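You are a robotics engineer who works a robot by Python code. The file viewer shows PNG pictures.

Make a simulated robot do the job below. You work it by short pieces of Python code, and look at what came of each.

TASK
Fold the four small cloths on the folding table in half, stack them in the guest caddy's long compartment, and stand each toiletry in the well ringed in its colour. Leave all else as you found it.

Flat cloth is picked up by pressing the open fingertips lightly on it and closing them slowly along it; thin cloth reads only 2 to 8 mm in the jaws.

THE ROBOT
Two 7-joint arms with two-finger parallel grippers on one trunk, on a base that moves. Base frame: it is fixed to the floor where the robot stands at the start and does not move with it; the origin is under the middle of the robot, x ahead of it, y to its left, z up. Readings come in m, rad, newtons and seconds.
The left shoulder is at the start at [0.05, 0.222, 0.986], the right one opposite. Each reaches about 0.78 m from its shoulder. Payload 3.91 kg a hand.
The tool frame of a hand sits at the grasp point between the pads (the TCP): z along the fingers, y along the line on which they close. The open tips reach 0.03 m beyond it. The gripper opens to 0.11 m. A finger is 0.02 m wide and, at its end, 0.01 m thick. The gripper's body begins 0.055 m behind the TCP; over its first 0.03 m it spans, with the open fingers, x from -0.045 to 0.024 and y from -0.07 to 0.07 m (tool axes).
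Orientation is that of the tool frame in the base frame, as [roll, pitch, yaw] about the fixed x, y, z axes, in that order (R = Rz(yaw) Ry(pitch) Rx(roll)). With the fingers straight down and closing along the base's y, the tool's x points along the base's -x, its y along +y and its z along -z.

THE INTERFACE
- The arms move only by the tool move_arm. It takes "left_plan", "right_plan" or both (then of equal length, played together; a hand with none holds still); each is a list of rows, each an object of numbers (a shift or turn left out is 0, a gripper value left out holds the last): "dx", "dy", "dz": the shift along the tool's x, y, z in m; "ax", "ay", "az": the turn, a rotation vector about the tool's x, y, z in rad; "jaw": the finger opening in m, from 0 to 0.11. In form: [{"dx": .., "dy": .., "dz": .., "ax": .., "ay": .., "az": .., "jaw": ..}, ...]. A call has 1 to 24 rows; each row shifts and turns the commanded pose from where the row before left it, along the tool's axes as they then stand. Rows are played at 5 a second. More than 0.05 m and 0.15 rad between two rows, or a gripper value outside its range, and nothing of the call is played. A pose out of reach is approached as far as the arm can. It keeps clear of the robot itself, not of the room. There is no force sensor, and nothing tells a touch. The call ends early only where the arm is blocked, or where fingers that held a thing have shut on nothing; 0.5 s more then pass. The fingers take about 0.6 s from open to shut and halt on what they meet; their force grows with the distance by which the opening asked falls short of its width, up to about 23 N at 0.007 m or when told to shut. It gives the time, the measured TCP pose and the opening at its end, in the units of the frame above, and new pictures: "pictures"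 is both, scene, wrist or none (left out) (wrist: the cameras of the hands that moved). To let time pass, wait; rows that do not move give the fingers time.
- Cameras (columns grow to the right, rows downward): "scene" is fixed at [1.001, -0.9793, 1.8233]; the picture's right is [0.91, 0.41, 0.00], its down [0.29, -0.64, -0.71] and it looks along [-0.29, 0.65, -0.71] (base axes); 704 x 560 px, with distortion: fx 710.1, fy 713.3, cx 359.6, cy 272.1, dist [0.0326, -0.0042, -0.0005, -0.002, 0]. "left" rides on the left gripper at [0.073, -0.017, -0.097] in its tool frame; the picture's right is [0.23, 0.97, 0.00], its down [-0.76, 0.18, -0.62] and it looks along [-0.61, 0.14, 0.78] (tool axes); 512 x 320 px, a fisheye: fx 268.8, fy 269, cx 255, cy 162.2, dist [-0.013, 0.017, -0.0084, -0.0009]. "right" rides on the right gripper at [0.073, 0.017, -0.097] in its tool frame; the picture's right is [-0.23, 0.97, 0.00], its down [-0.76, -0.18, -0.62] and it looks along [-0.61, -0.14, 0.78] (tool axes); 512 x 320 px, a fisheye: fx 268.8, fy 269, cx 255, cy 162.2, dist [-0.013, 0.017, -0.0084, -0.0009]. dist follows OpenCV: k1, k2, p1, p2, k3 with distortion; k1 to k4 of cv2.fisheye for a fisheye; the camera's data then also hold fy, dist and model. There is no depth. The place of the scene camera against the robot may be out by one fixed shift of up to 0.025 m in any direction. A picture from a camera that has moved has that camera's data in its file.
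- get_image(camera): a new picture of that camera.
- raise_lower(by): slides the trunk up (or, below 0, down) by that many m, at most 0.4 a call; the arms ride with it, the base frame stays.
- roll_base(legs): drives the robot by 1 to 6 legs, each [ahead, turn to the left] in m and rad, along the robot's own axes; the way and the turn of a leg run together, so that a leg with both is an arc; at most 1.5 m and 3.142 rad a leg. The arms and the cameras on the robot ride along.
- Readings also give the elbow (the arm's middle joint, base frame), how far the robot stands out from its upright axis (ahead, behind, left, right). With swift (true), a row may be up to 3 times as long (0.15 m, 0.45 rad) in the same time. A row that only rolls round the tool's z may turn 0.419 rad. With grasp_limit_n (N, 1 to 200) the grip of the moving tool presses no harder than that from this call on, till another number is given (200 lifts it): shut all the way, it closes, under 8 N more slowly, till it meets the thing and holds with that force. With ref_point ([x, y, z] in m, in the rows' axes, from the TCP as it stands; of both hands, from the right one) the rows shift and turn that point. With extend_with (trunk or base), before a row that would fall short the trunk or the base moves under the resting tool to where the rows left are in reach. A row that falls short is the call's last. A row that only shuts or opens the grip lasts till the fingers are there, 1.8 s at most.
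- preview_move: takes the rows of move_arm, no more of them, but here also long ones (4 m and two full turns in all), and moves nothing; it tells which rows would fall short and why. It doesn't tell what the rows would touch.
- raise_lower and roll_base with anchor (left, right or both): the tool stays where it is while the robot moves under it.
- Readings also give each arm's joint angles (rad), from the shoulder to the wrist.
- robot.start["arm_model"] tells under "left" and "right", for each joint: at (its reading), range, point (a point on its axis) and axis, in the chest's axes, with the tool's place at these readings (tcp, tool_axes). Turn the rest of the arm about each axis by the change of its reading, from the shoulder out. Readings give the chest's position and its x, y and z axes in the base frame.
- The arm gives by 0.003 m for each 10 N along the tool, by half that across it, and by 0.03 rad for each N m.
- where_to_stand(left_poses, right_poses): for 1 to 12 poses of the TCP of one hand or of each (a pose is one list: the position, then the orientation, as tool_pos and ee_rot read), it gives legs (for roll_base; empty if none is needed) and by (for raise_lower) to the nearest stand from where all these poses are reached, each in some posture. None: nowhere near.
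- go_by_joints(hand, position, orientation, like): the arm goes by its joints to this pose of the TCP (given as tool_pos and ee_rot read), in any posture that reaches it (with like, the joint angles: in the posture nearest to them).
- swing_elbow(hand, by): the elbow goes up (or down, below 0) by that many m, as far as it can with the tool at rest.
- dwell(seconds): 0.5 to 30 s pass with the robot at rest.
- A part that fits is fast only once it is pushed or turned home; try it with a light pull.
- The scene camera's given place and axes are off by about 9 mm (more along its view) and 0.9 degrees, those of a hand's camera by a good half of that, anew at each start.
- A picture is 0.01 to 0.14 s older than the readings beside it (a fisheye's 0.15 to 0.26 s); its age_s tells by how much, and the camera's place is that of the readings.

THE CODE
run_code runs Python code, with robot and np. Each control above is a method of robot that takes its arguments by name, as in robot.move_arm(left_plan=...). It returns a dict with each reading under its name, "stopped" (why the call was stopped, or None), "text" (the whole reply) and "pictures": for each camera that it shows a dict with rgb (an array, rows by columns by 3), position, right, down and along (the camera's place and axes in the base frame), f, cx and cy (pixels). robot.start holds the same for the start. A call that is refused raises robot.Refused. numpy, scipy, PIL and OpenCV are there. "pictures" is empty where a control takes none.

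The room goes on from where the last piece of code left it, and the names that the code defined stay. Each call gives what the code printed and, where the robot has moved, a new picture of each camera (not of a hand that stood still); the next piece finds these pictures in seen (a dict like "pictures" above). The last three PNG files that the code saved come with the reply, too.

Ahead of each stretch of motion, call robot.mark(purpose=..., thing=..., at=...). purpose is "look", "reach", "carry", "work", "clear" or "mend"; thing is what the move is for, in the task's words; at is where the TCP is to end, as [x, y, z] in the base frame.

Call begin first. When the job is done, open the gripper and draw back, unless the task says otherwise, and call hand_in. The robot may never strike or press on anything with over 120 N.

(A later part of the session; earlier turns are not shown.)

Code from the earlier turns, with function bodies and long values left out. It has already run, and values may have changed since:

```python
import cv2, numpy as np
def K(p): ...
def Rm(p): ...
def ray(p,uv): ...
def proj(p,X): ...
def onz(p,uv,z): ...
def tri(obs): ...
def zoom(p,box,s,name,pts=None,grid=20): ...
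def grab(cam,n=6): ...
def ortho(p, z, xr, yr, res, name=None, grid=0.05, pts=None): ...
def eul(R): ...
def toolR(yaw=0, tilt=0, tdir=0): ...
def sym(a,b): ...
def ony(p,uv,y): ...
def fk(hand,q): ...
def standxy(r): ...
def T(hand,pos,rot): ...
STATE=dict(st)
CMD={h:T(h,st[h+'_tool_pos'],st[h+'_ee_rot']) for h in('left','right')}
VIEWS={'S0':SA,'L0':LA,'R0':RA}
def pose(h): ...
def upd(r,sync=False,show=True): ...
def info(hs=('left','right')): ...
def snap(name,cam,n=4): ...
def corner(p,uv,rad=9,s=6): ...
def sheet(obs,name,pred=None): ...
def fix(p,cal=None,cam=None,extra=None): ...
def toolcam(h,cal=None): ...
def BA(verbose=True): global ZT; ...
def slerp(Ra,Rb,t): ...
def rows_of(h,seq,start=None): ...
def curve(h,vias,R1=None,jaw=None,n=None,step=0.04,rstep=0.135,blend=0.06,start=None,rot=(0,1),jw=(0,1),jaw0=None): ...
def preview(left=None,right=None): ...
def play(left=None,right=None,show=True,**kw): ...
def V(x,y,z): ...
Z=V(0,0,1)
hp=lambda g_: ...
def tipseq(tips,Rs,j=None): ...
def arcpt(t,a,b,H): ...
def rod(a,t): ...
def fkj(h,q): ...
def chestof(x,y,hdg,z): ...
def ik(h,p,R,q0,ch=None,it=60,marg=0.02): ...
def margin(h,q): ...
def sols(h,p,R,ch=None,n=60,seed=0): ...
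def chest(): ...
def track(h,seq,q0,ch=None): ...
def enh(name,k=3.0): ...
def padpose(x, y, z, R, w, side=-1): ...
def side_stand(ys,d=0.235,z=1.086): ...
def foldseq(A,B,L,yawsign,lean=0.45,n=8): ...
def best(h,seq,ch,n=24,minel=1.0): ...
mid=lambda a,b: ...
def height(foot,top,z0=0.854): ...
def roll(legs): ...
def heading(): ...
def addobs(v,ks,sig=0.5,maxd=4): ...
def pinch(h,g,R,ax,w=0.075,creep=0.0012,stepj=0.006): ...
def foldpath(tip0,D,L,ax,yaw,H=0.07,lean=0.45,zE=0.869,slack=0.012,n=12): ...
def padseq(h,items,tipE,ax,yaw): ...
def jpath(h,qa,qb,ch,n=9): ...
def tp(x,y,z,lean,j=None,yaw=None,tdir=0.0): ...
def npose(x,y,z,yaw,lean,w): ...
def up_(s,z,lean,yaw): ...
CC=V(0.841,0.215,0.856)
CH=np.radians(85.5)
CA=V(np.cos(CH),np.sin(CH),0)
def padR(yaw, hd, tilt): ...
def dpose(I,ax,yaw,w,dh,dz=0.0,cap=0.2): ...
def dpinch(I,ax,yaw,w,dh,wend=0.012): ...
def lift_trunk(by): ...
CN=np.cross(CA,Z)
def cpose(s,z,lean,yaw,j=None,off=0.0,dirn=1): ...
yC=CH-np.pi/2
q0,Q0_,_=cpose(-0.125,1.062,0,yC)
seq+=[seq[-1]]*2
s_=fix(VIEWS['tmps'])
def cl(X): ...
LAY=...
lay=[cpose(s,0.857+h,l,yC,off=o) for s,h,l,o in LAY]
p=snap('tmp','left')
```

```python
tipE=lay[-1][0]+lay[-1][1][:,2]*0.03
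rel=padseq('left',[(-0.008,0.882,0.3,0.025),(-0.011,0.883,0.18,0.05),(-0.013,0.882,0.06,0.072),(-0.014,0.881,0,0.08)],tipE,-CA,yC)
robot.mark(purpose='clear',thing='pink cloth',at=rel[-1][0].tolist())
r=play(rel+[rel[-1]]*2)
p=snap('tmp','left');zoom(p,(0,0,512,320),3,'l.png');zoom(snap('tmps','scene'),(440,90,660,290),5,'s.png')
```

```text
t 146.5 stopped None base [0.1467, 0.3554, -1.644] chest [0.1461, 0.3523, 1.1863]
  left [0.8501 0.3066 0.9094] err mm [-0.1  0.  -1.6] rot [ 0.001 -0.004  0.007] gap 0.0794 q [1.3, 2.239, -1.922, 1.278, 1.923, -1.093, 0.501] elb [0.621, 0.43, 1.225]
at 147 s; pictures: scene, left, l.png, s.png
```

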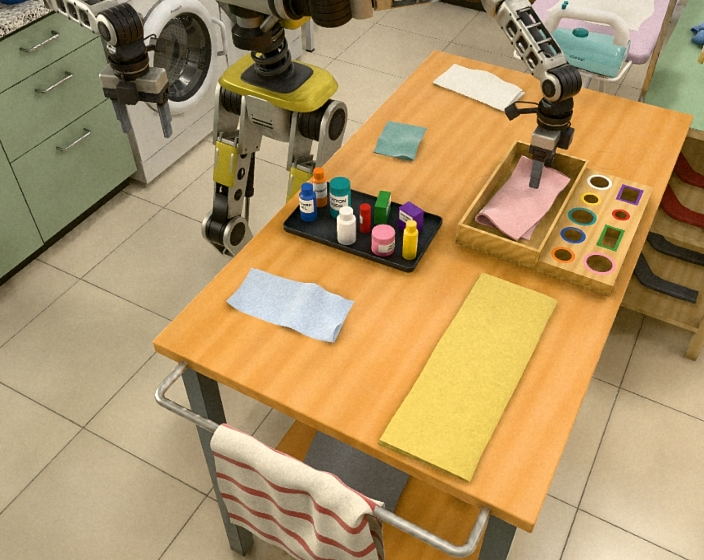

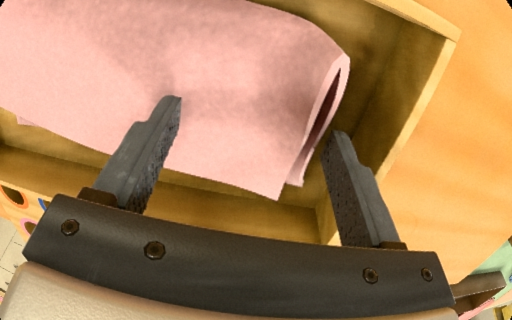

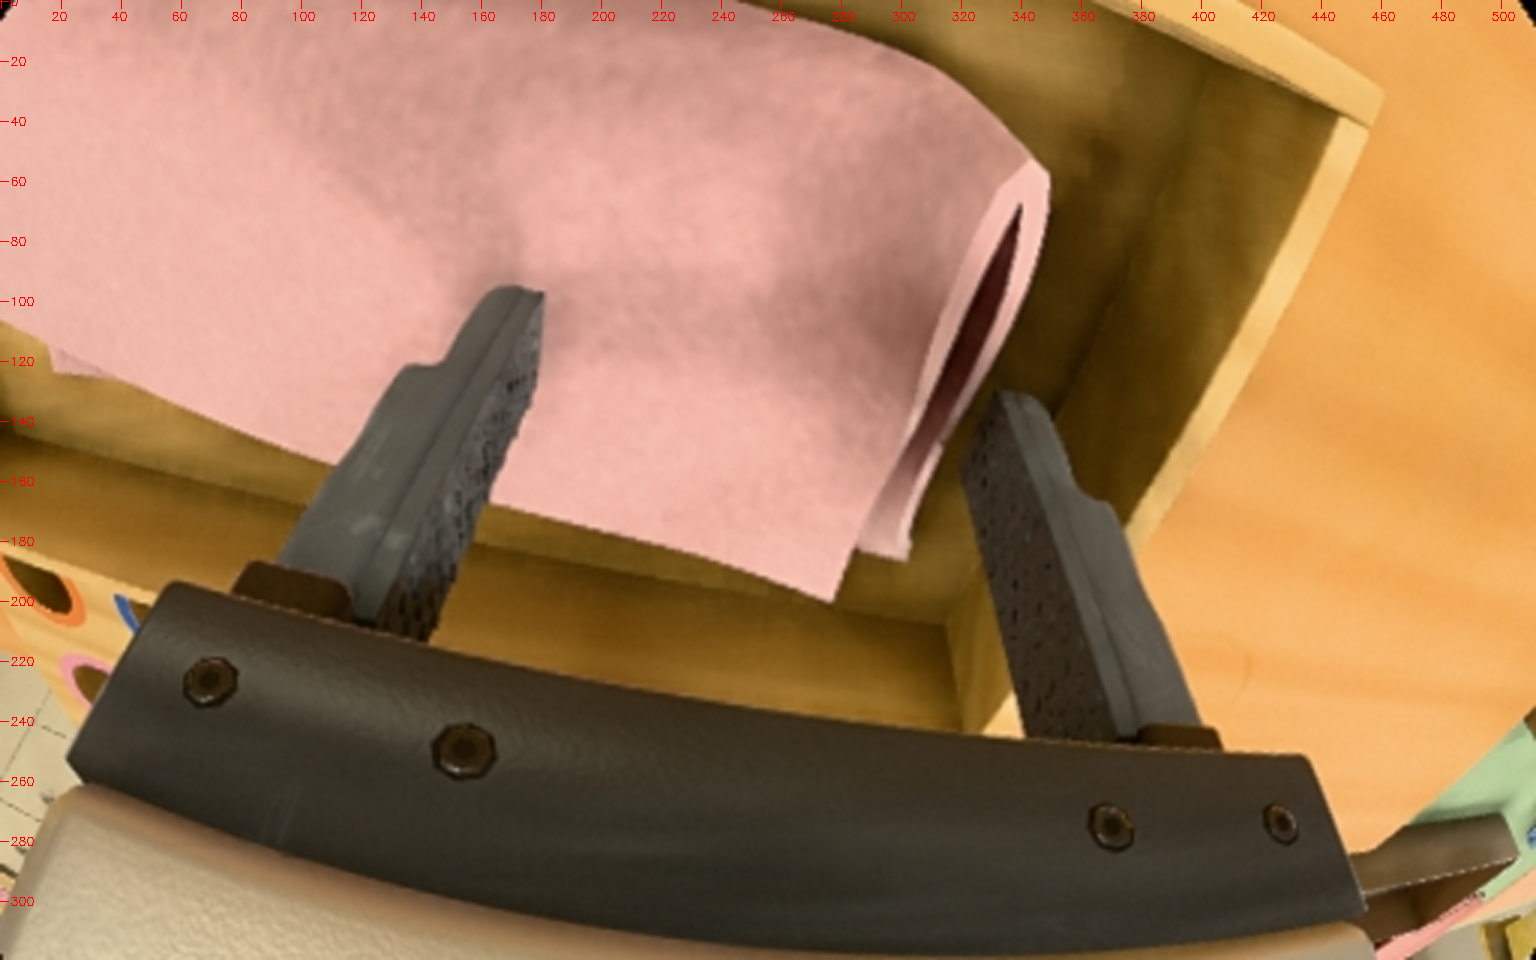

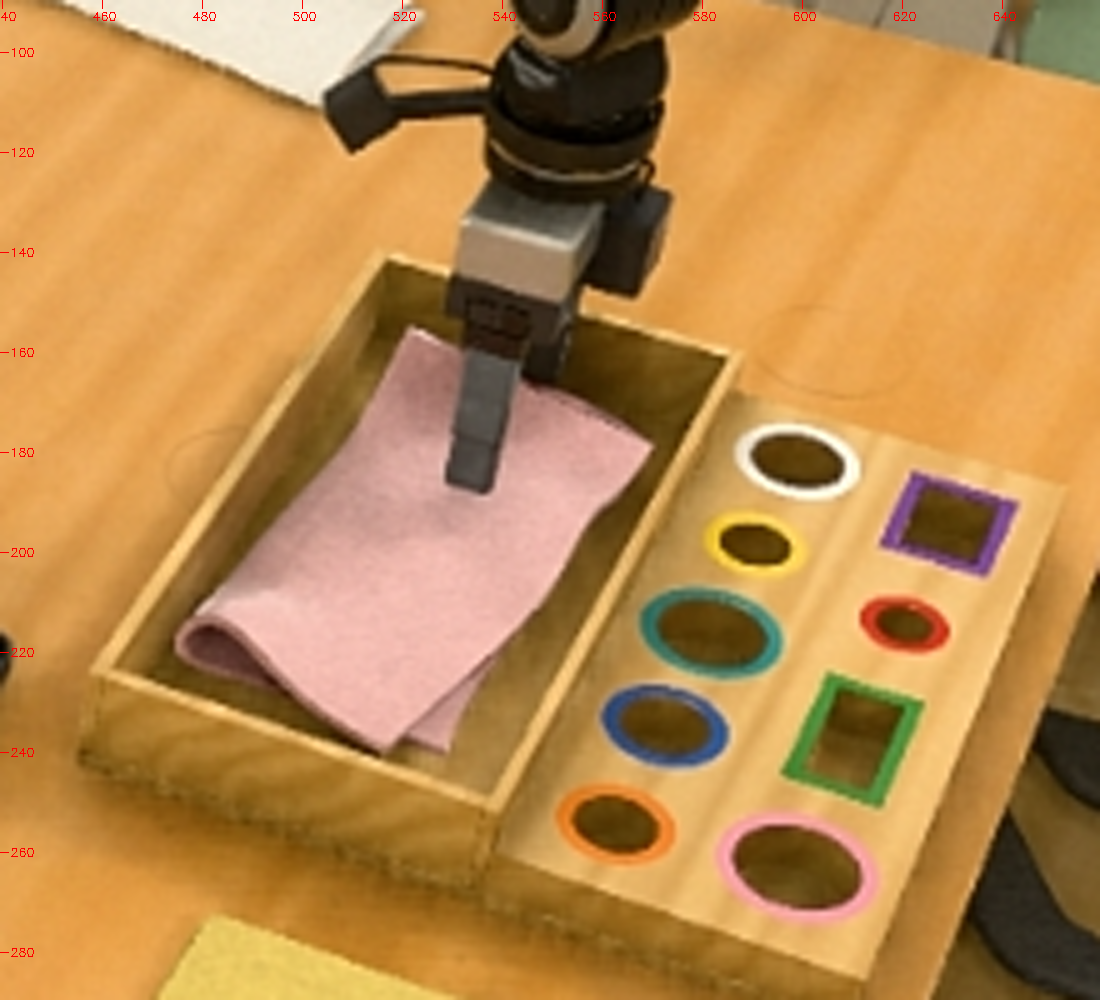

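```python
print(LAY, CC, CA, CN, CH, yC)
info()
```

```text
[(-0.139, 0.198, 0, 0.012), (-0.147, 0.186, 0, 0.019), (-0.14, 0.174, 0.01, 0.019), (-0.118, 0.163, 0.03, 0.018), (-0.092, 0.152, 0.06, 0.016), (-0.066, 0.136, 0.11, 0.014), (-0.04, 0.114, 0.17, 0.011), (-0.014, 0.09, 0.23, 0.009), (0.012, 0.066, 0.29, 0.006), (0.036, 0.045, 0.34, 0.004), (0.055, 0.031, 0.38, 0.003), (0.066, 0.024, 0.4, 0.002)] [0.841 0.215 0.856] [0.0785 0.9969 0.    ] [ 0.9969 -0.0785  0.    ] 1.4922565104551517 -0.07853981633974483
t 146.5 stopped None base [0.1467, 0.3554, -1.644] chest [0.1461, 0.3523, 1.1863]
  left [0.8501 0.3066 0.9094] err mm [-0.1  0.  -1.6] rot [ 0.001 -0.004  0.007] gap 0.0794 q [1.3, 2.239, -1.922, 1.278, 1.923, -1.093, 0.501] elb [0.621, 0.43, 1.225]
  right [ 0.1372 -0.0773  1.0507] err mm [ 0.1 -0.4  0.5] rot [-0.002 -0.     0.001] gap 0.0749 q [1.744, 0.166, -1.609, 1.503, -1.398, 1.567, -2.119] elb [-0.132, 0.03, 1.237]
at 147 s; pictures: none, as the robot has not moved
```

```python
print(list(VIEWS.keys()))
s=snap('S_a','scene',6);l=snap('L_a','left',4)
zoom(s,(250,120,600,400),3,'a.png')
zoom(l,(0,0,512,320),2,'b.png')
```

```text
['S0', 'L0', 'R0', 'S1', 'L1', 'R1', 'S2', 'L2', 'R2', 'L3', 'L4', 'tmp', 'tmps', 'tmp0', 'R3', 'R4', 'L5', 'R5', 'L6', 'S6', 'L7', 'L8', 'L9', 'L10', 'S7', 'L11', 'L12']
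at 147 s; pictures: a.png, b.png
```

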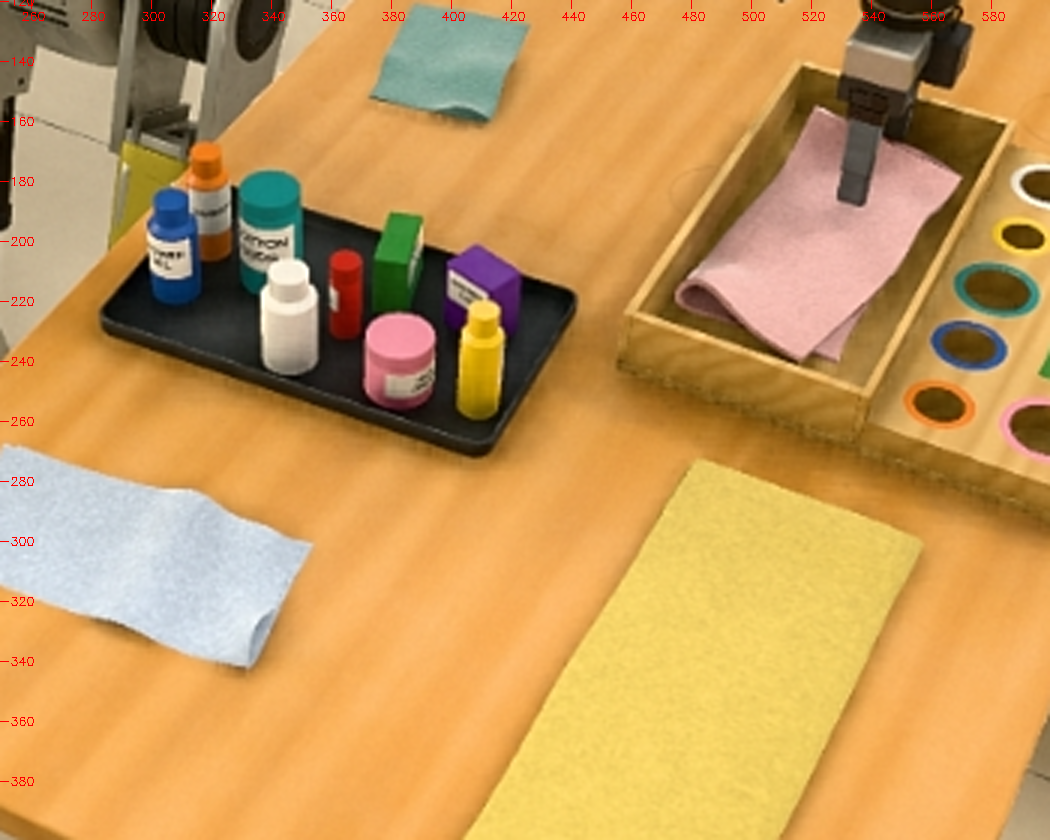

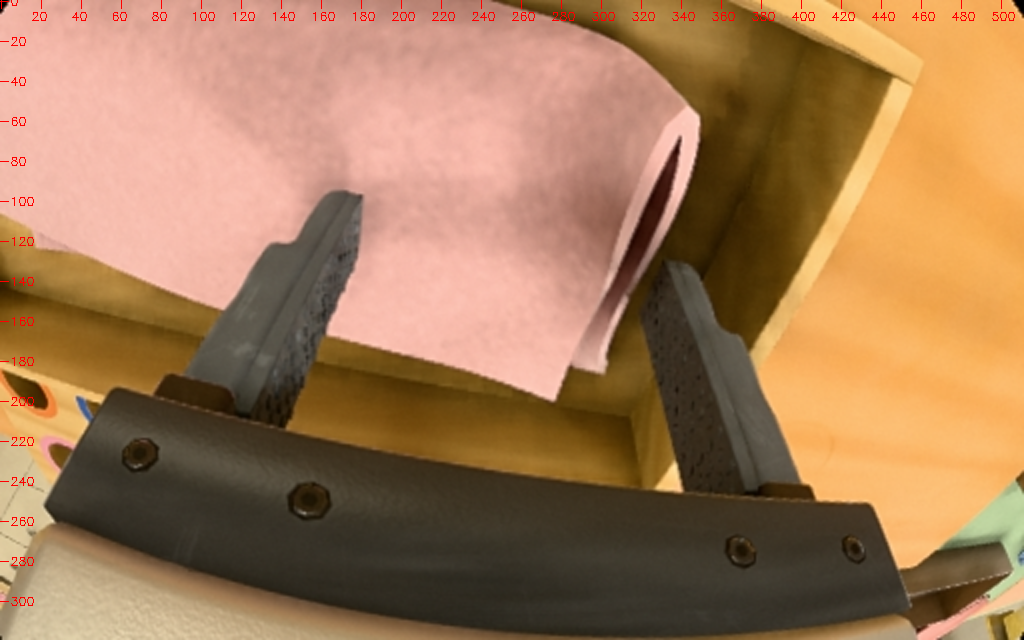

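```python
sf=fix(VIEWS['S_a']);lf=fix(VIEWS['L_a'])
for a,b in [((521.5,156),(343,55)),((570,179),(277,200))]:
    X,e=tri([(sf,a),(lf,b)]);print(X,cl(X),e)
zoom(VIEWS['S_a'],(460,130,600,260),7,'a.png')
print(cl(onz(sf,[(475,219),(517,240),(529,240)],0.862)))
```

```text
[0.7998 0.3361 0.893 ] [[0.117, -0.051, 0.893]] [0.0005874718294811366, 0.0005874718294813266]
[0.9127 0.3322 0.8694] [[0.122, 0.062, 0.869]] [0.0009098389791089092, 0.0009098389791086684]
[[-0.093, -0.07, 0.862], [-0.112, 0.028, 0.862], [-0.1, 0.049, 0.862]]
at 147 s; pictures: a.png
```

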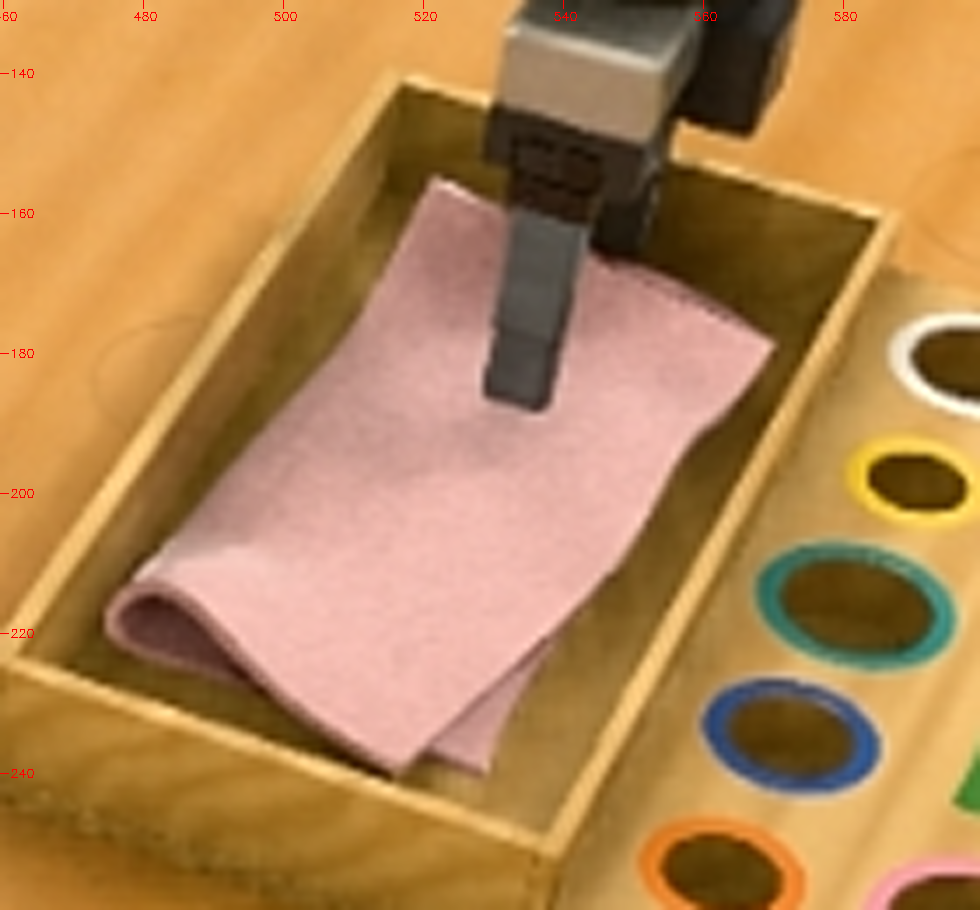

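```python
ortho(sf,0.854,(0.36,0.70),(-0.34,-0.12),0.0004,'a.png',grid=0.02)
zoom(VIEWS['S_a'],(200,250,370,360),6,'b.png')
```

```text
at 147 s; pictures: a.png, b.png
```

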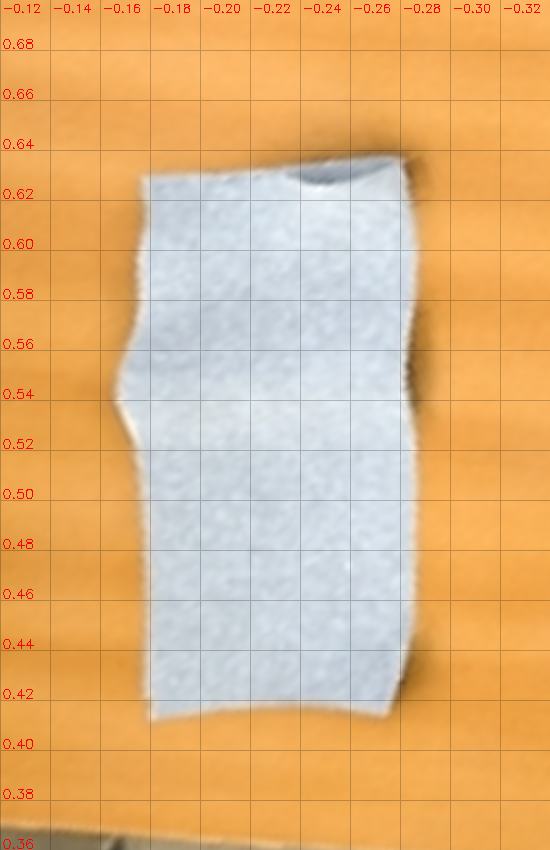

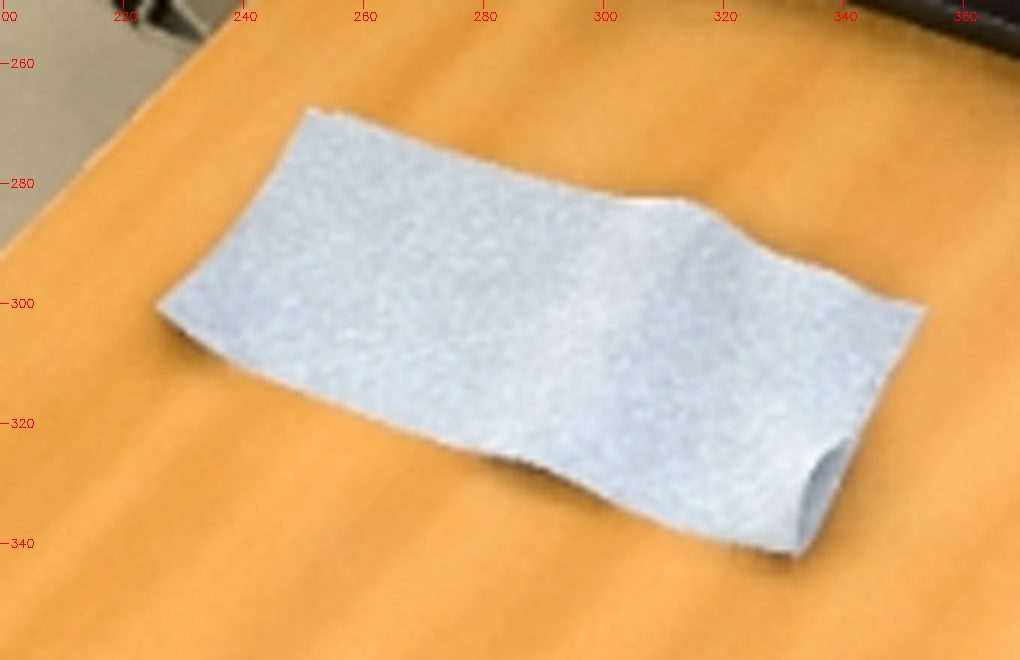

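```python
pat=[cpose(0.092,0.895,0,yC,0.08,off=0.0),cpose(0.080,0.912,0,yC,0.08,off=-0.012),cpose(0.060,0.908,0,yC,0.08,off=-0.032),cpose(0.056,0.888,0,yC,0.08,off=-0.037),cpose(0.059,0.873,0,yC,0.08,off=-0.037),cpose(0.060,0.8675,0,yC,0.08,off=-0.037),cpose(0.060,0.8675,0,yC,0.08,off=-0.037)]
ax=V(-1,0,0);yawB=-np.pi/2;W=0.07;dh=0.0025
endm=V(0.413,-0.229,0.851);I=endm+ax*(0.005-W);I[2]=0.851
hov=dpose(I,ax,yawB,W,dh,0.05)
st=pat[-1]
go=curve('left',[st[0]+Z*0.11,V(0.56,-0.16,1.015),hov[0]+Z*0.04,hov[0]],hov[1],W,start=st[:2],rot=(0.12,0.85),jw=(0.3,0.6),step=0.046)
tr=track('left',pat+go,STATE['left_joint angles'])
for (q,e,el),s in list(zip(tr,pat+go))[::2]: print(s[0].round(3),q.round(2),round(e,4),el.round(2))
preview(left=pat+go)
```

```text
[0.848 0.307 0.925] [ 1.27  2.26 -1.87  1.3   1.93 -1.13  0.5 ] 0.0 [0.62 0.43 1.23]
[0.814 0.277 0.938] [ 1.19  2.31 -1.78  1.51  1.89 -1.1   0.67] 0.0 [0.61 0.44 1.25]
[0.809 0.277 0.903] [ 1.23  2.27 -1.89  1.51  1.87 -1.02  0.69] 0.0 [0.62 0.43 1.24]
[0.809 0.278 0.898] [ 1.24  2.26 -1.91  1.5   1.87 -1.    0.68] 0.0001 [0.62 0.43 1.24]
[0.808 0.277 0.964] [ 1.15  2.35 -1.7   1.55  1.9  -1.15  0.68] 0.0 [0.6  0.45 1.26]
[0.782 0.23  1.008] [ 1.07  2.36 -1.5   1.68  1.9  -1.25  0.67] 0.0 [0.6  0.44 1.28]
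[0.741 0.158 1.01 ] [ 1.02  2.24 -1.36  1.79  1.85 -1.27  0.72] 0.0 [0.62 0.41 1.28]
[0.697 0.081 1.011] [ 0.96  2.05 -1.18  1.83  1.78 -1.35  0.77] 0.0 [0.64 0.36 1.26]
[0.653 0.003 1.012] [ 0.92  1.77 -0.98  1.77  1.66 -1.5   0.77] 0.0001 [0.66 0.29 1.22]
[ 0.608 -0.075  1.014] [ 0.97  1.42 -0.83  1.61  1.47 -1.72  0.68] 0.0 [0.65 0.21 1.16]
[ 0.562 -0.147  1.011] [ 1.11  1.1  -0.85  1.4   1.28 -1.84  0.49] 0.0001 [0.61 0.13 1.13]
[ 0.501 -0.195  0.992] [ 1.18  0.88 -0.92  1.26  1.19 -1.82  0.34] 0.0 [0.57 0.08 1.12]
[ 0.447 -0.226  0.96 ] [ 1.19  0.7  -0.97  1.11  1.12 -1.75  0.36] 0.0 [0.53 0.05 1.11]
preview: every row is in reach
at 147 s; pictures: scene
```

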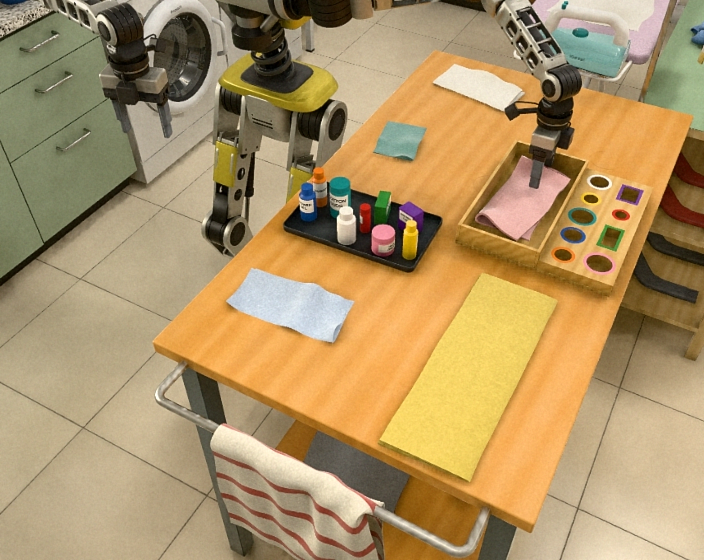

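```python
robot.mark(purpose='work',thing='pink cloth: pat its raised corner flat',at=pat[-1][0].tolist())
play(left=pat)
robot.mark(purpose='reach',thing='folded blue cloth',at=hov[0].tolist())
play(left=go+[go[-1]])
s=snap('S_a','scene',6);l=snap('L13','left',4)
zoom(s,(440,130,660,300),4,'a.png')
ortho(fix(l),0.853,(0.36,0.66),(-0.34,-0.12),0.0004,'b.png',grid=0.02)
```

```text
t 148.1 stopped None base [0.1467, 0.3554, -1.644] chest [0.1458, 0.3523, 1.1864]
  left [0.809  0.277  0.8974] err mm [ 0.2 -0.7 -0.1] rot [ 0.    -0.004  0.007] gap 0.0794 q [1.236, 2.26, -1.913, 1.499, 1.868, -0.998, 0.691] elb [0.618, 0.433, 1.238]
t 152.5 stopped None base [0.1467, 0.3554, -1.644] chest [0.146, 0.3523, 1.1857]
  left [ 0.4442 -0.2315  0.9282] err mm [ 2.2 -2.5 -1.6] rot [ 0.002 -0.004  0.005] gap 0.0707 q [1.176, 0.681, -1.035, 1.052, 1.134, -1.667, 0.353] elb [0.519, 0.044, 1.102]
at 152 s; pictures: scene, left, a.png, b.png
```

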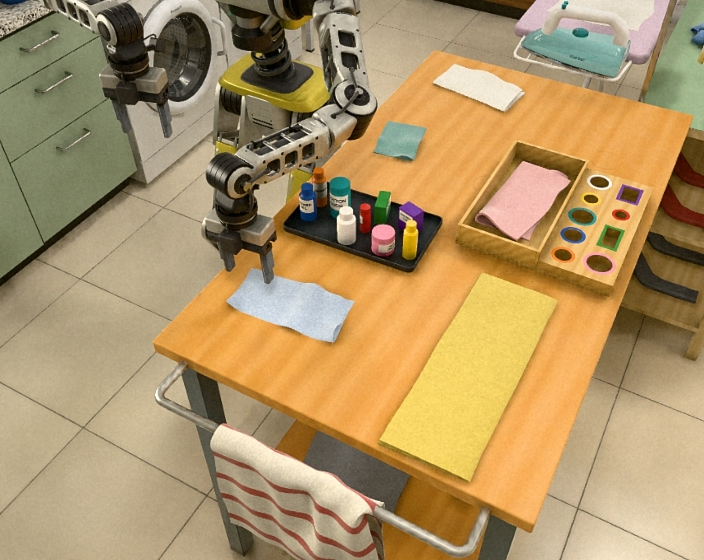

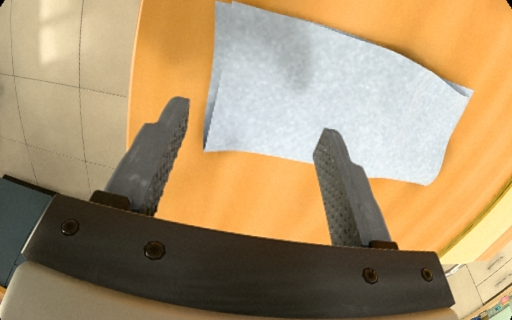

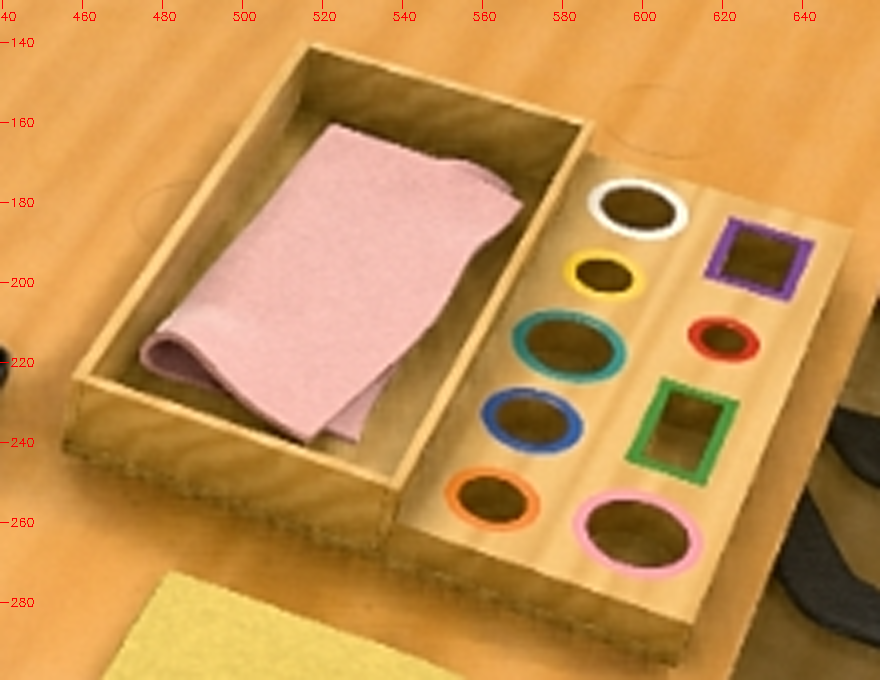

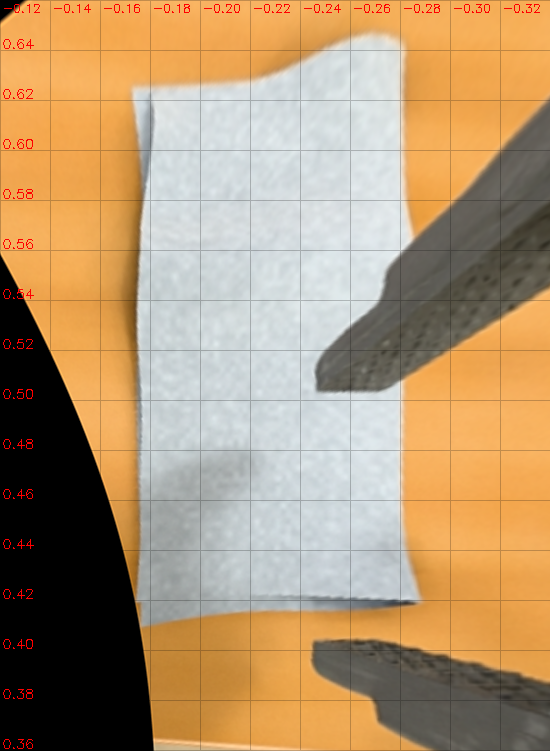

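```python
endm=V(0.416,-0.228,0.851);I=endm+ax*(0.005-W);I[2]=0.851
seq=[dpose(I,ax,yawB,W,dh,dz) for dz in (.022,.008,.002,0)]
robot.mark(purpose='reach',thing='folded blue cloth',at=seq[-1][0].tolist())
play(left=seq)
print(CMD['left'][0])
```

```text
t 153.4 stopped None base [0.1467, 0.3554, -1.644] chest [0.1459, 0.3529, 1.1857]
  left [ 0.4479 -0.2304  0.8809] err mm [ 2.9 -2.4  1.1] rot [-0.     0.001  0.003] gap 0.0703 q [1.101, 0.656, -1.038, 0.99, 1.11, -1.564, 0.319] elb [0.514, 0.048, 1.084]
[ 0.445  -0.228   0.8798]
at 153 s; pictures: scene, left
```

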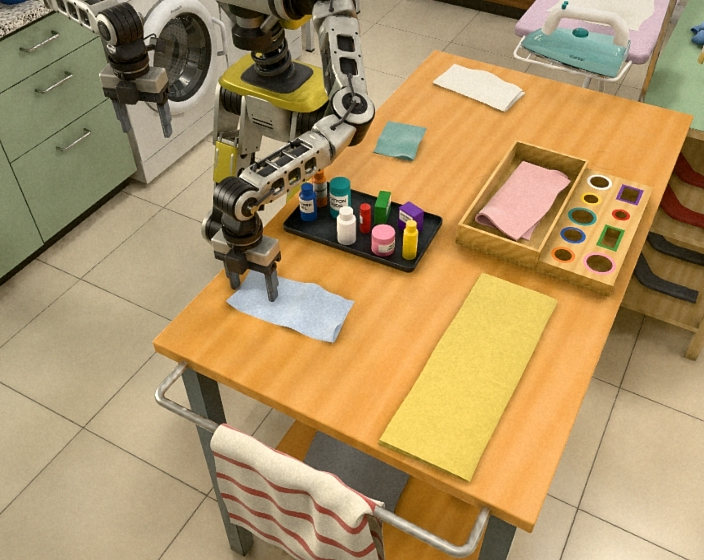

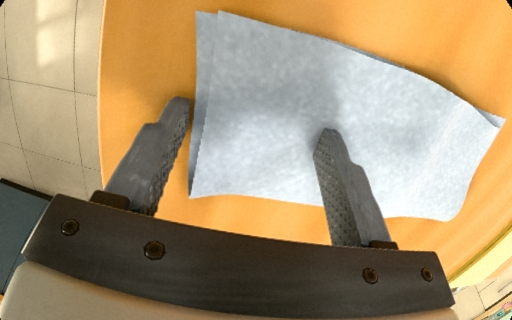

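```python
seq=dpinch(I,ax,yawB,W,dh,wend=0.010)
robot.mark(purpose='work',thing='folded blue cloth: pinch its end',at=seq[-1][0].tolist())
play(left=seq)
zoom(snap('tmp','left',3),(0,0,512,320),2,'a.png')
```

```text
t 155.8 stopped None base [0.1467, 0.3554, -1.644] chest [0.1451, 0.3527, 1.1857]
  left [ 0.4704 -0.2309  0.8815] err mm [-1.3 -2.9  1.7] rot [-0.003  0.009  0.   ] gap 0.0068 q [1.119, 0.663, -1.089, 0.991, 1.014, -1.585, 0.332] elb [0.515, 0.047, 1.087]
at 156 s; pictures: scene, left, a.png
```

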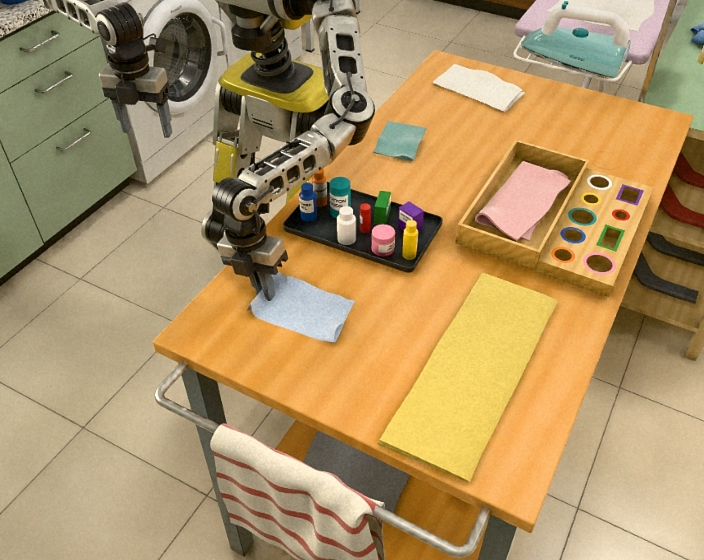

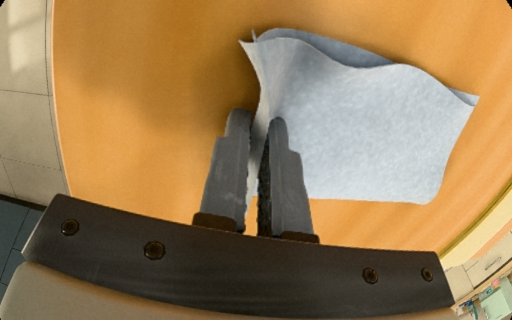

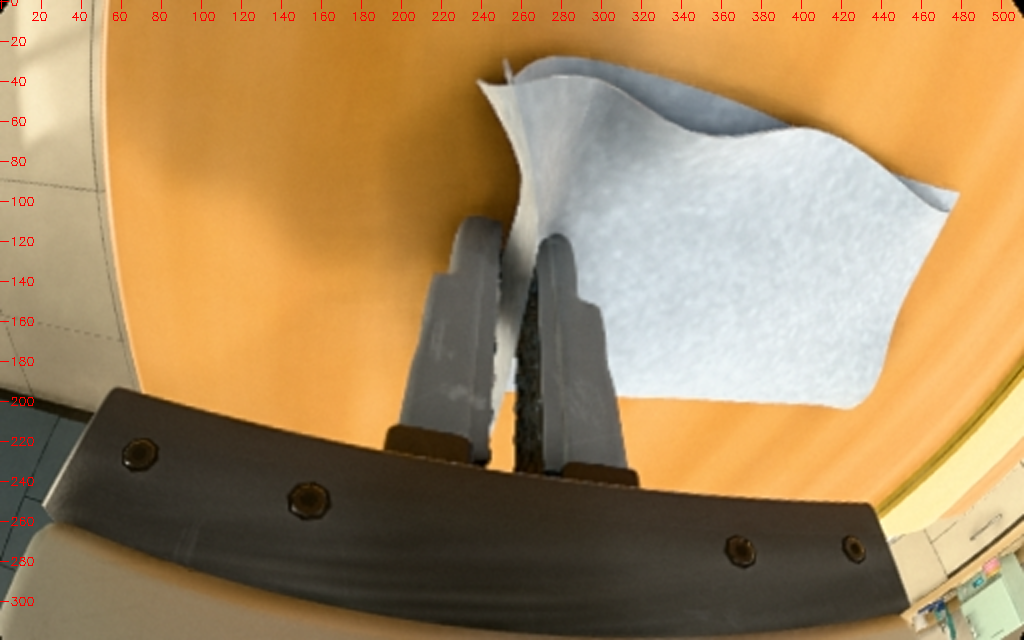

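```python
p0,R0_=CMD['left']
Rv=toolR(yawB)
lift=curve('left',[p0+V(0.008,0,0.04),p0+V(0.05,0.0,0.11),V(0.595,-0.222,1.045)],Rv,None,step=0.028)
for nm,vias in {'over':[V(0.62,-0.19,1.135),V(0.74,-0.02,1.135),cpose(-0.139,1.075,0,yC)[0]],'round':[V(0.63,-0.20,1.10),V(0.79,-0.06,1.10),cpose(-0.139,1.06,0,yC)[0]]}.items():
    go=curve('left',vias,toolR(yC),None,start=lift[-1][:2],step=0.035,rot=(0.15,0.9))
    print(nm,len(go))
    for (q,e,el),s in list(zip(track('left',lift+go,STATE['left_joint angles']),lift+go))[::2]: print(s[0].round(3),q.round(2),round(e,4),el.round(2))
```

```text
over 15
[ 0.476 -0.228  0.899] [ 1.14  0.69 -1.07  1.03  1.03 -1.62  0.33] 0.0 [0.52 0.05 1.09]
[ 0.494 -0.228  0.943] [ 1.2   0.75 -1.04  1.04  1.08 -1.7   0.27] 0.0 [0.53 0.05 1.11]
[ 0.524 -0.227  0.986] [ 1.27  0.79 -1.01  1.    1.12 -1.76  0.18] 0.0 [0.55 0.06 1.13]
[ 0.561 -0.225  1.02 ] [ 1.36  0.82 -0.99  0.9   1.14 -1.8   0.05] 0.0 [0.55 0.06 1.15]
[ 0.595 -0.222  1.045] [ 1.44  0.83 -0.98  0.74  1.14 -1.83 -0.09] 0.0 [0.55 0.06 1.17]
[ 0.607 -0.206  1.089] [ 1.52  0.87 -0.98  0.78  1.14 -1.92 -0.1 ] 0.0 [0.56 0.06 1.19]
[ 0.631 -0.174  1.127] [ 1.63  0.99 -1.1   0.87  1.24 -1.99  0.13] 0.0 [0.59 0.09 1.21]
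[ 0.666 -0.124  1.135] [ 1.72  1.18 -1.26  1.04  1.38 -1.99  0.4 ] 0.0 [0.62 0.14 1.21]
[ 0.703 -0.072  1.135] [ 1.84  1.36 -1.4   1.15  1.44 -1.99  0.61] 0.0001 [0.64 0.19 1.21]
[ 0.741 -0.022  1.132] [ 2.26  1.5  -1.83  1.2   1.45 -1.99  0.77] 0.0002 [0.65 0.23 1.21]
[0.78  0.023 1.122] [ 2.95  1.56 -2.49  1.1   1.37 -1.99  0.86] 0.0133 [0.66 0.24 1.2 ]
[0.815 0.06  1.11 ] [ 2.95  1.59 -2.42  0.94  1.23 -1.99  0.86] 0.0233 [0.66 0.25 1.19]
round 15
[ 0.476 -0.228  0.899] [ 1.14  0.69 -1.07  1.03  1.03 -1.62  0.33] 0.0 [0.52 0.05 1.09]
[ 0.494 -0.228  0.943] [ 1.2   0.75 -1.04  1.04  1.08 -1.7   0.27] 0.0 [0.53 0.05 1.11]
[ 0.524 -0.227  0.986] [ 1.27  0.79 -1.01  1.    1.12 -1.76  0.18] 0.0 [0.55 0.06 1.13]
[ 0.561 -0.225  1.02 ] [ 1.36  0.82 -0.99  0.9   1.14 -1.8   0.05] 0.0 [0.55 0.06 1.15]
[ 0.595 -0.222  1.045] [ 1.44  0.83 -0.98  0.74  1.14 -1.83 -0.09] 0.0 [0.55 0.06 1.17]
[ 0.62  -0.206  1.08 ] [ 1.51  0.87 -0.98  0.74  1.13 -1.9  -0.14] 0.0 [0.56 0.06 1.19]
[ 0.659 -0.174  1.099] [ 1.53  0.98 -0.96  0.78  1.12 -1.95  0.02] 0.0 [0.59 0.09 1.19]
[ 0.704 -0.135  1.1  ] [ 1.5   1.11 -0.92  0.84  1.13 -1.96  0.2 ] 0.0 [0.61 0.12 1.19]
[ 0.751 -0.094  1.1  ] [ 1.48  1.22 -0.9   0.82  1.13 -1.96  0.35] 0.0 [0.63 0.15 1.19]
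[ 0.788 -0.046  1.099] [ 1.42  1.35 -0.87  0.86  1.16 -1.96  0.52] 0.0 [0.64 0.18 1.19]
[0.81  0.007 1.095] [ 1.3   1.53 -0.87  0.98  1.31 -1.92  0.77] 0.0 [0.66 0.23 1.19]
[0.824 0.055 1.092] [ 1.23  1.71 -0.95  1.07  1.47 -1.85  0.94] 0.0 [0.66 0.28 1.21]
at 156 s; pictures: none, as the robot has not moved
```

```python
robot.mark(purpose='carry',thing='folded blue cloth',at=cpose(0.066,0.89,0.4,yC)[0].tolist())
play(left=lift)
zoom(snap('tmp','left',3),(0,0,512,320),2,'a.png')
zoom(snap('tmps','scene',4),(230,150,430,360),4,'b.png')
```

```text
t 157.9 stopped None base [0.1467, 0.3554, -1.644] chest [0.1461, 0.3523, 1.1867]
  left [ 0.5977 -0.2226  1.044 ] err mm [ 2.7 -0.6 -1. ] rot [-0.002 -0.002  0.007] gap 0.0065 q [1.44, 0.826, -0.983, 0.74, 1.136, -1.822, -0.084] elb [0.554, 0.056, 1.17]
at 158 s; pictures: scene, left, a.png, b.png
```

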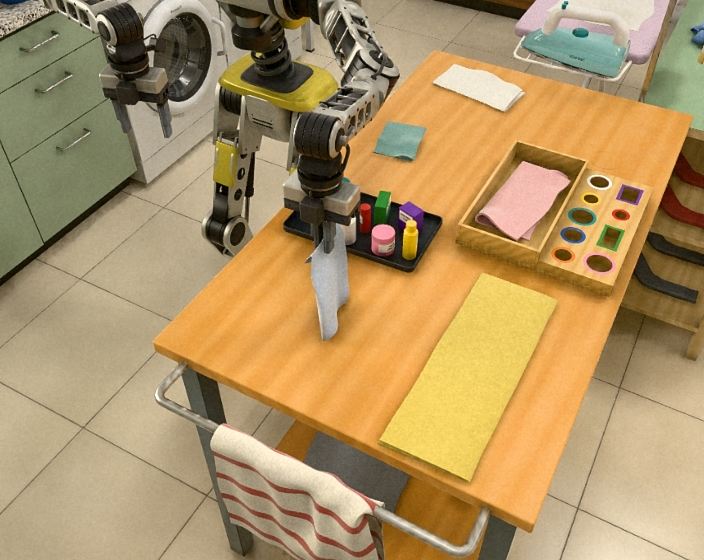

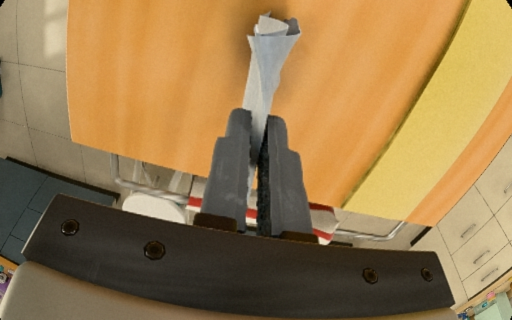

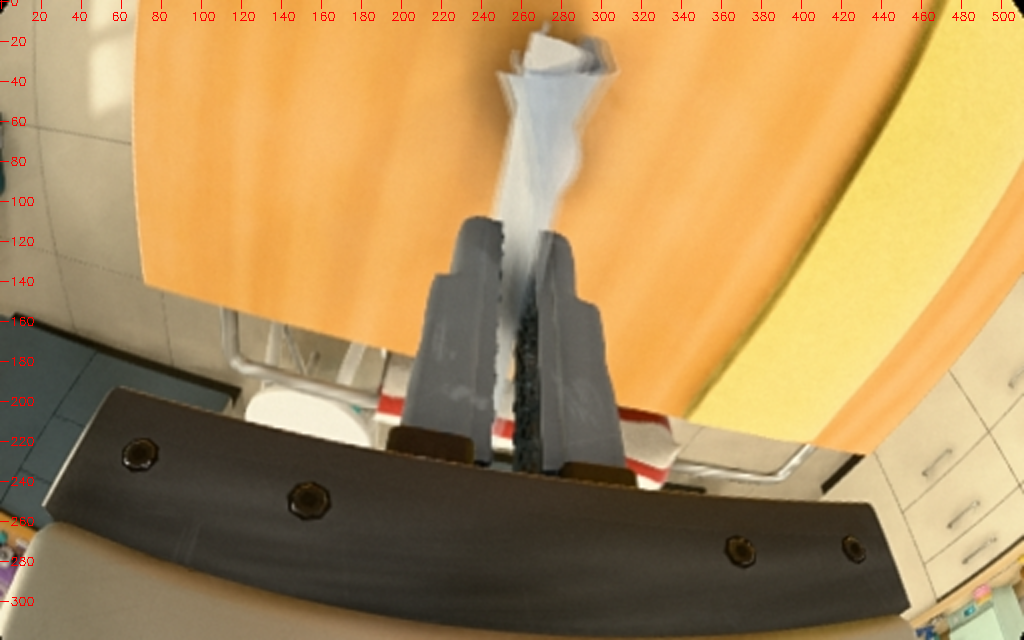

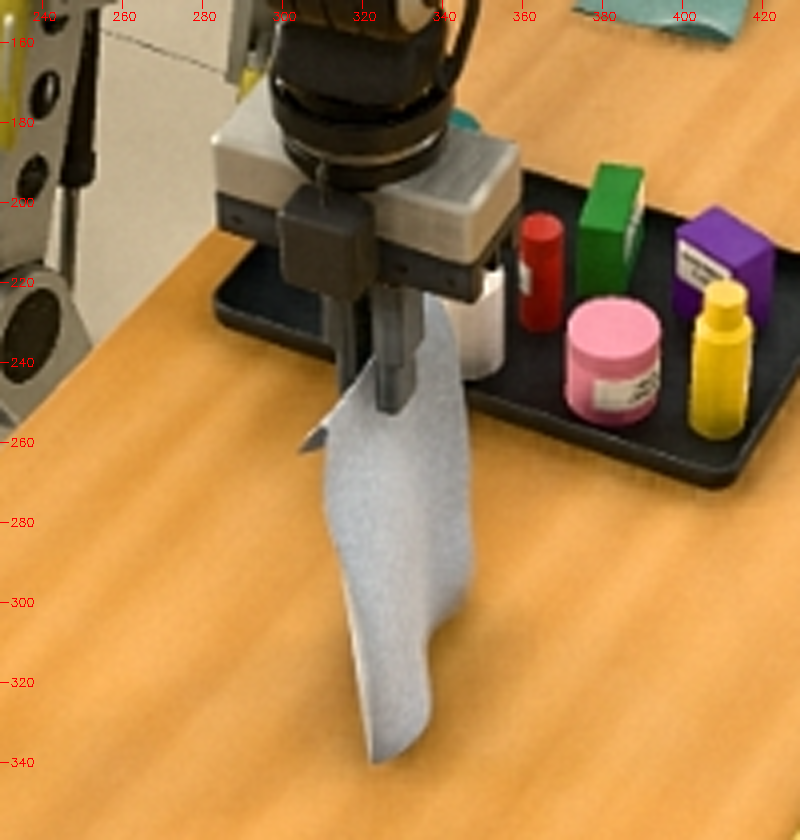

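```python
go=curve('left',[V(0.63,-0.20,1.10),V(0.79,-0.06,1.10),cpose(-0.135,1.068,0,yC)[0],cpose(-0.112,1.045,0,yC)[0]],toolR(yC),None,step=0.032,rot=(0.12,0.85),blend=0.05)
print(len(go),[g[0].round(3).tolist() for g in go[-5:]])
play(left=go+[go[-1]]*2)
zoom(snap('tmp','left',2),(0,0,512,320),2,'a.png')
zoom(snap('tmps','scene',3),(420,100,620,300),4,'b.png')
```

```text
16 [[0.811, 0.011, 1.099], [0.818, 0.038, 1.099], [0.825, 0.064, 1.096], [0.83, 0.087, 1.089], [0.832, 0.103, 1.075]]
t 163.2 stopped None base [0.1467, 0.3554, -1.644] chest [0.1461, 0.3522, 1.1863]
  left [0.8323 0.1038 1.0736] err mm [ 0.1  0.5 -1.4] rot [ 0.005 -0.003  0.002] gap 0.0061 q [1.302, 1.871, -1.154, 1.187, 1.58, -1.749, 0.906] elb [0.658, 0.328, 1.213]
at 164 s; pictures: scene, left, a.png, b.png
```

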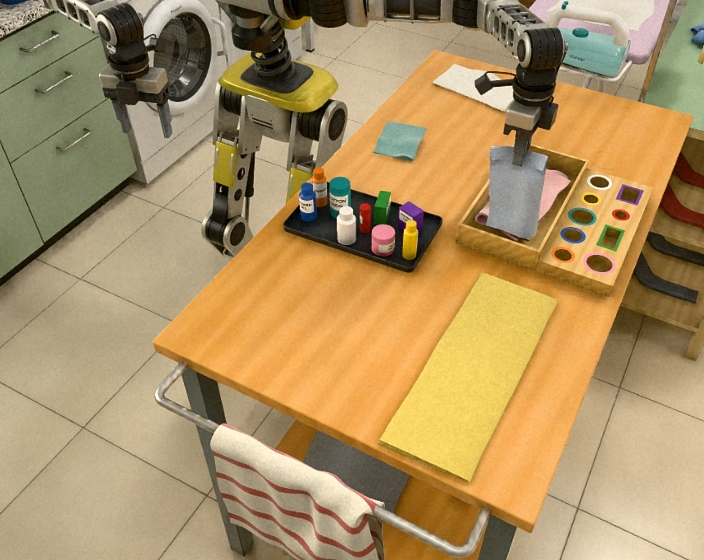

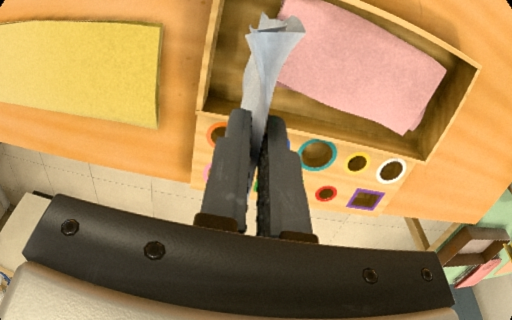

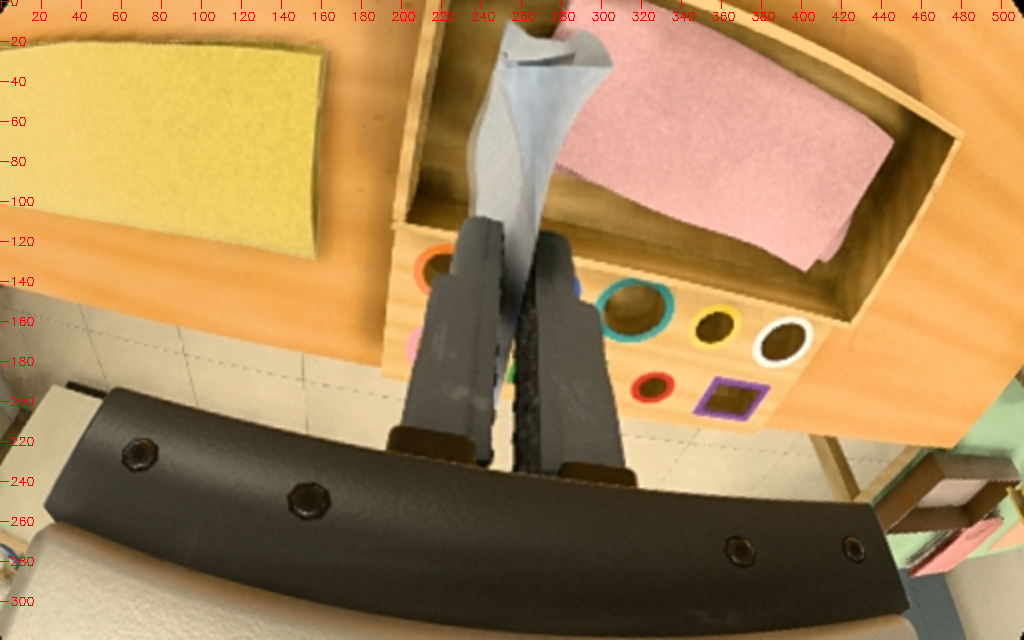

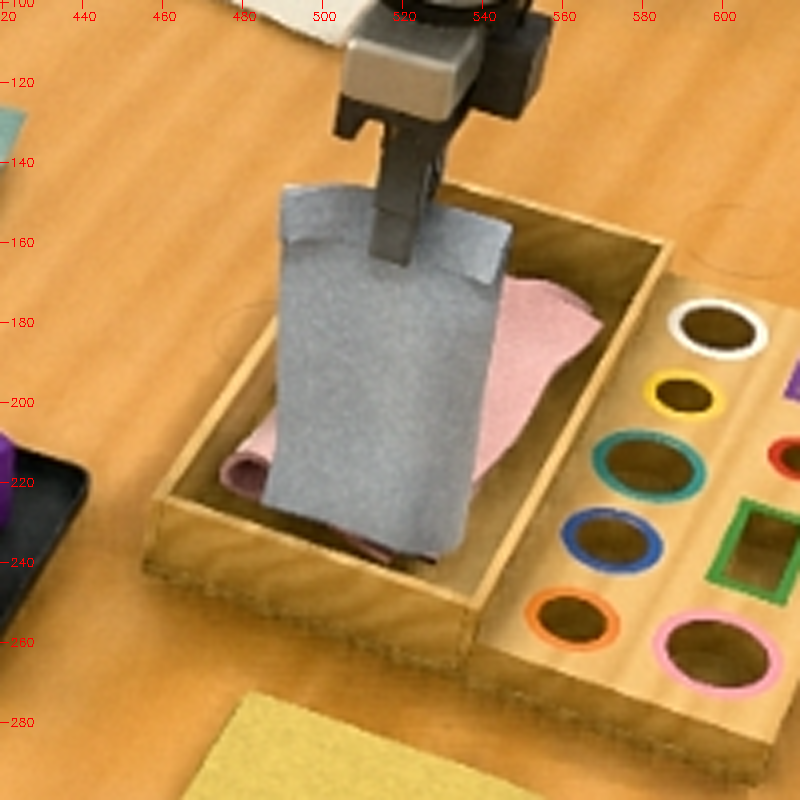

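```python
sf=fix(VIEWS['tmps'])
def ons(p,uv,s):
    d=ray(p,uv);t=(s-(p['position']-CC)@CA)/(d@CA);return p['position']+d*t[:,None]
for s_ in(-0.105,-0.115,-0.125): print(s_,cl(ons(sf,[(485.5,226),(510,233),(528,238),(535,235),(490,147),(547,157),(490,160),(542,170)],s_)))
lf=fix(VIEWS['tmp'])
print(cl(onz(lf,[(233,85),(236,60),(248,25)],0.89)))
```

```text
-0.105 [[-0.105, -0.043, 0.864], [-0.105, 0.009, 0.867], [-0.105, 0.047, 0.87], [-0.105, 0.059, 0.883], [-0.105, -0.059, 1.05], [-0.105, 0.047, 1.065], [-0.105, -0.055, 1.022], [-0.105, 0.044, 1.035]]
-0.115 [[-0.115, -0.04, 0.873], [-0.115, 0.012, 0.876], [-0.115, 0.049, 0.879], [-0.115, 0.061, 0.892], [-0.115, -0.056, 1.057], [-0.115, 0.049, 1.072], [-0.115, -0.052, 1.03], [-0.115, 0.046, 1.043]]
-0.125 [[-0.125, -0.037, 0.881], [-0.125, 0.014, 0.885], [-0.125, 0.051, 0.888], [-0.125, 0.062, 0.901], [-0.125, -0.053, 1.065], [-0.125, 0.051, 1.079], [-0.125, -0.049, 1.037], [-0.125, 0.048, 1.05]]
[[-0.127, 0.045, 0.89], [-0.13, 0.016, 0.89], [-0.126, -0.024, 0.89]]
at 164 s; pictures: none, as the robot has not moved
```

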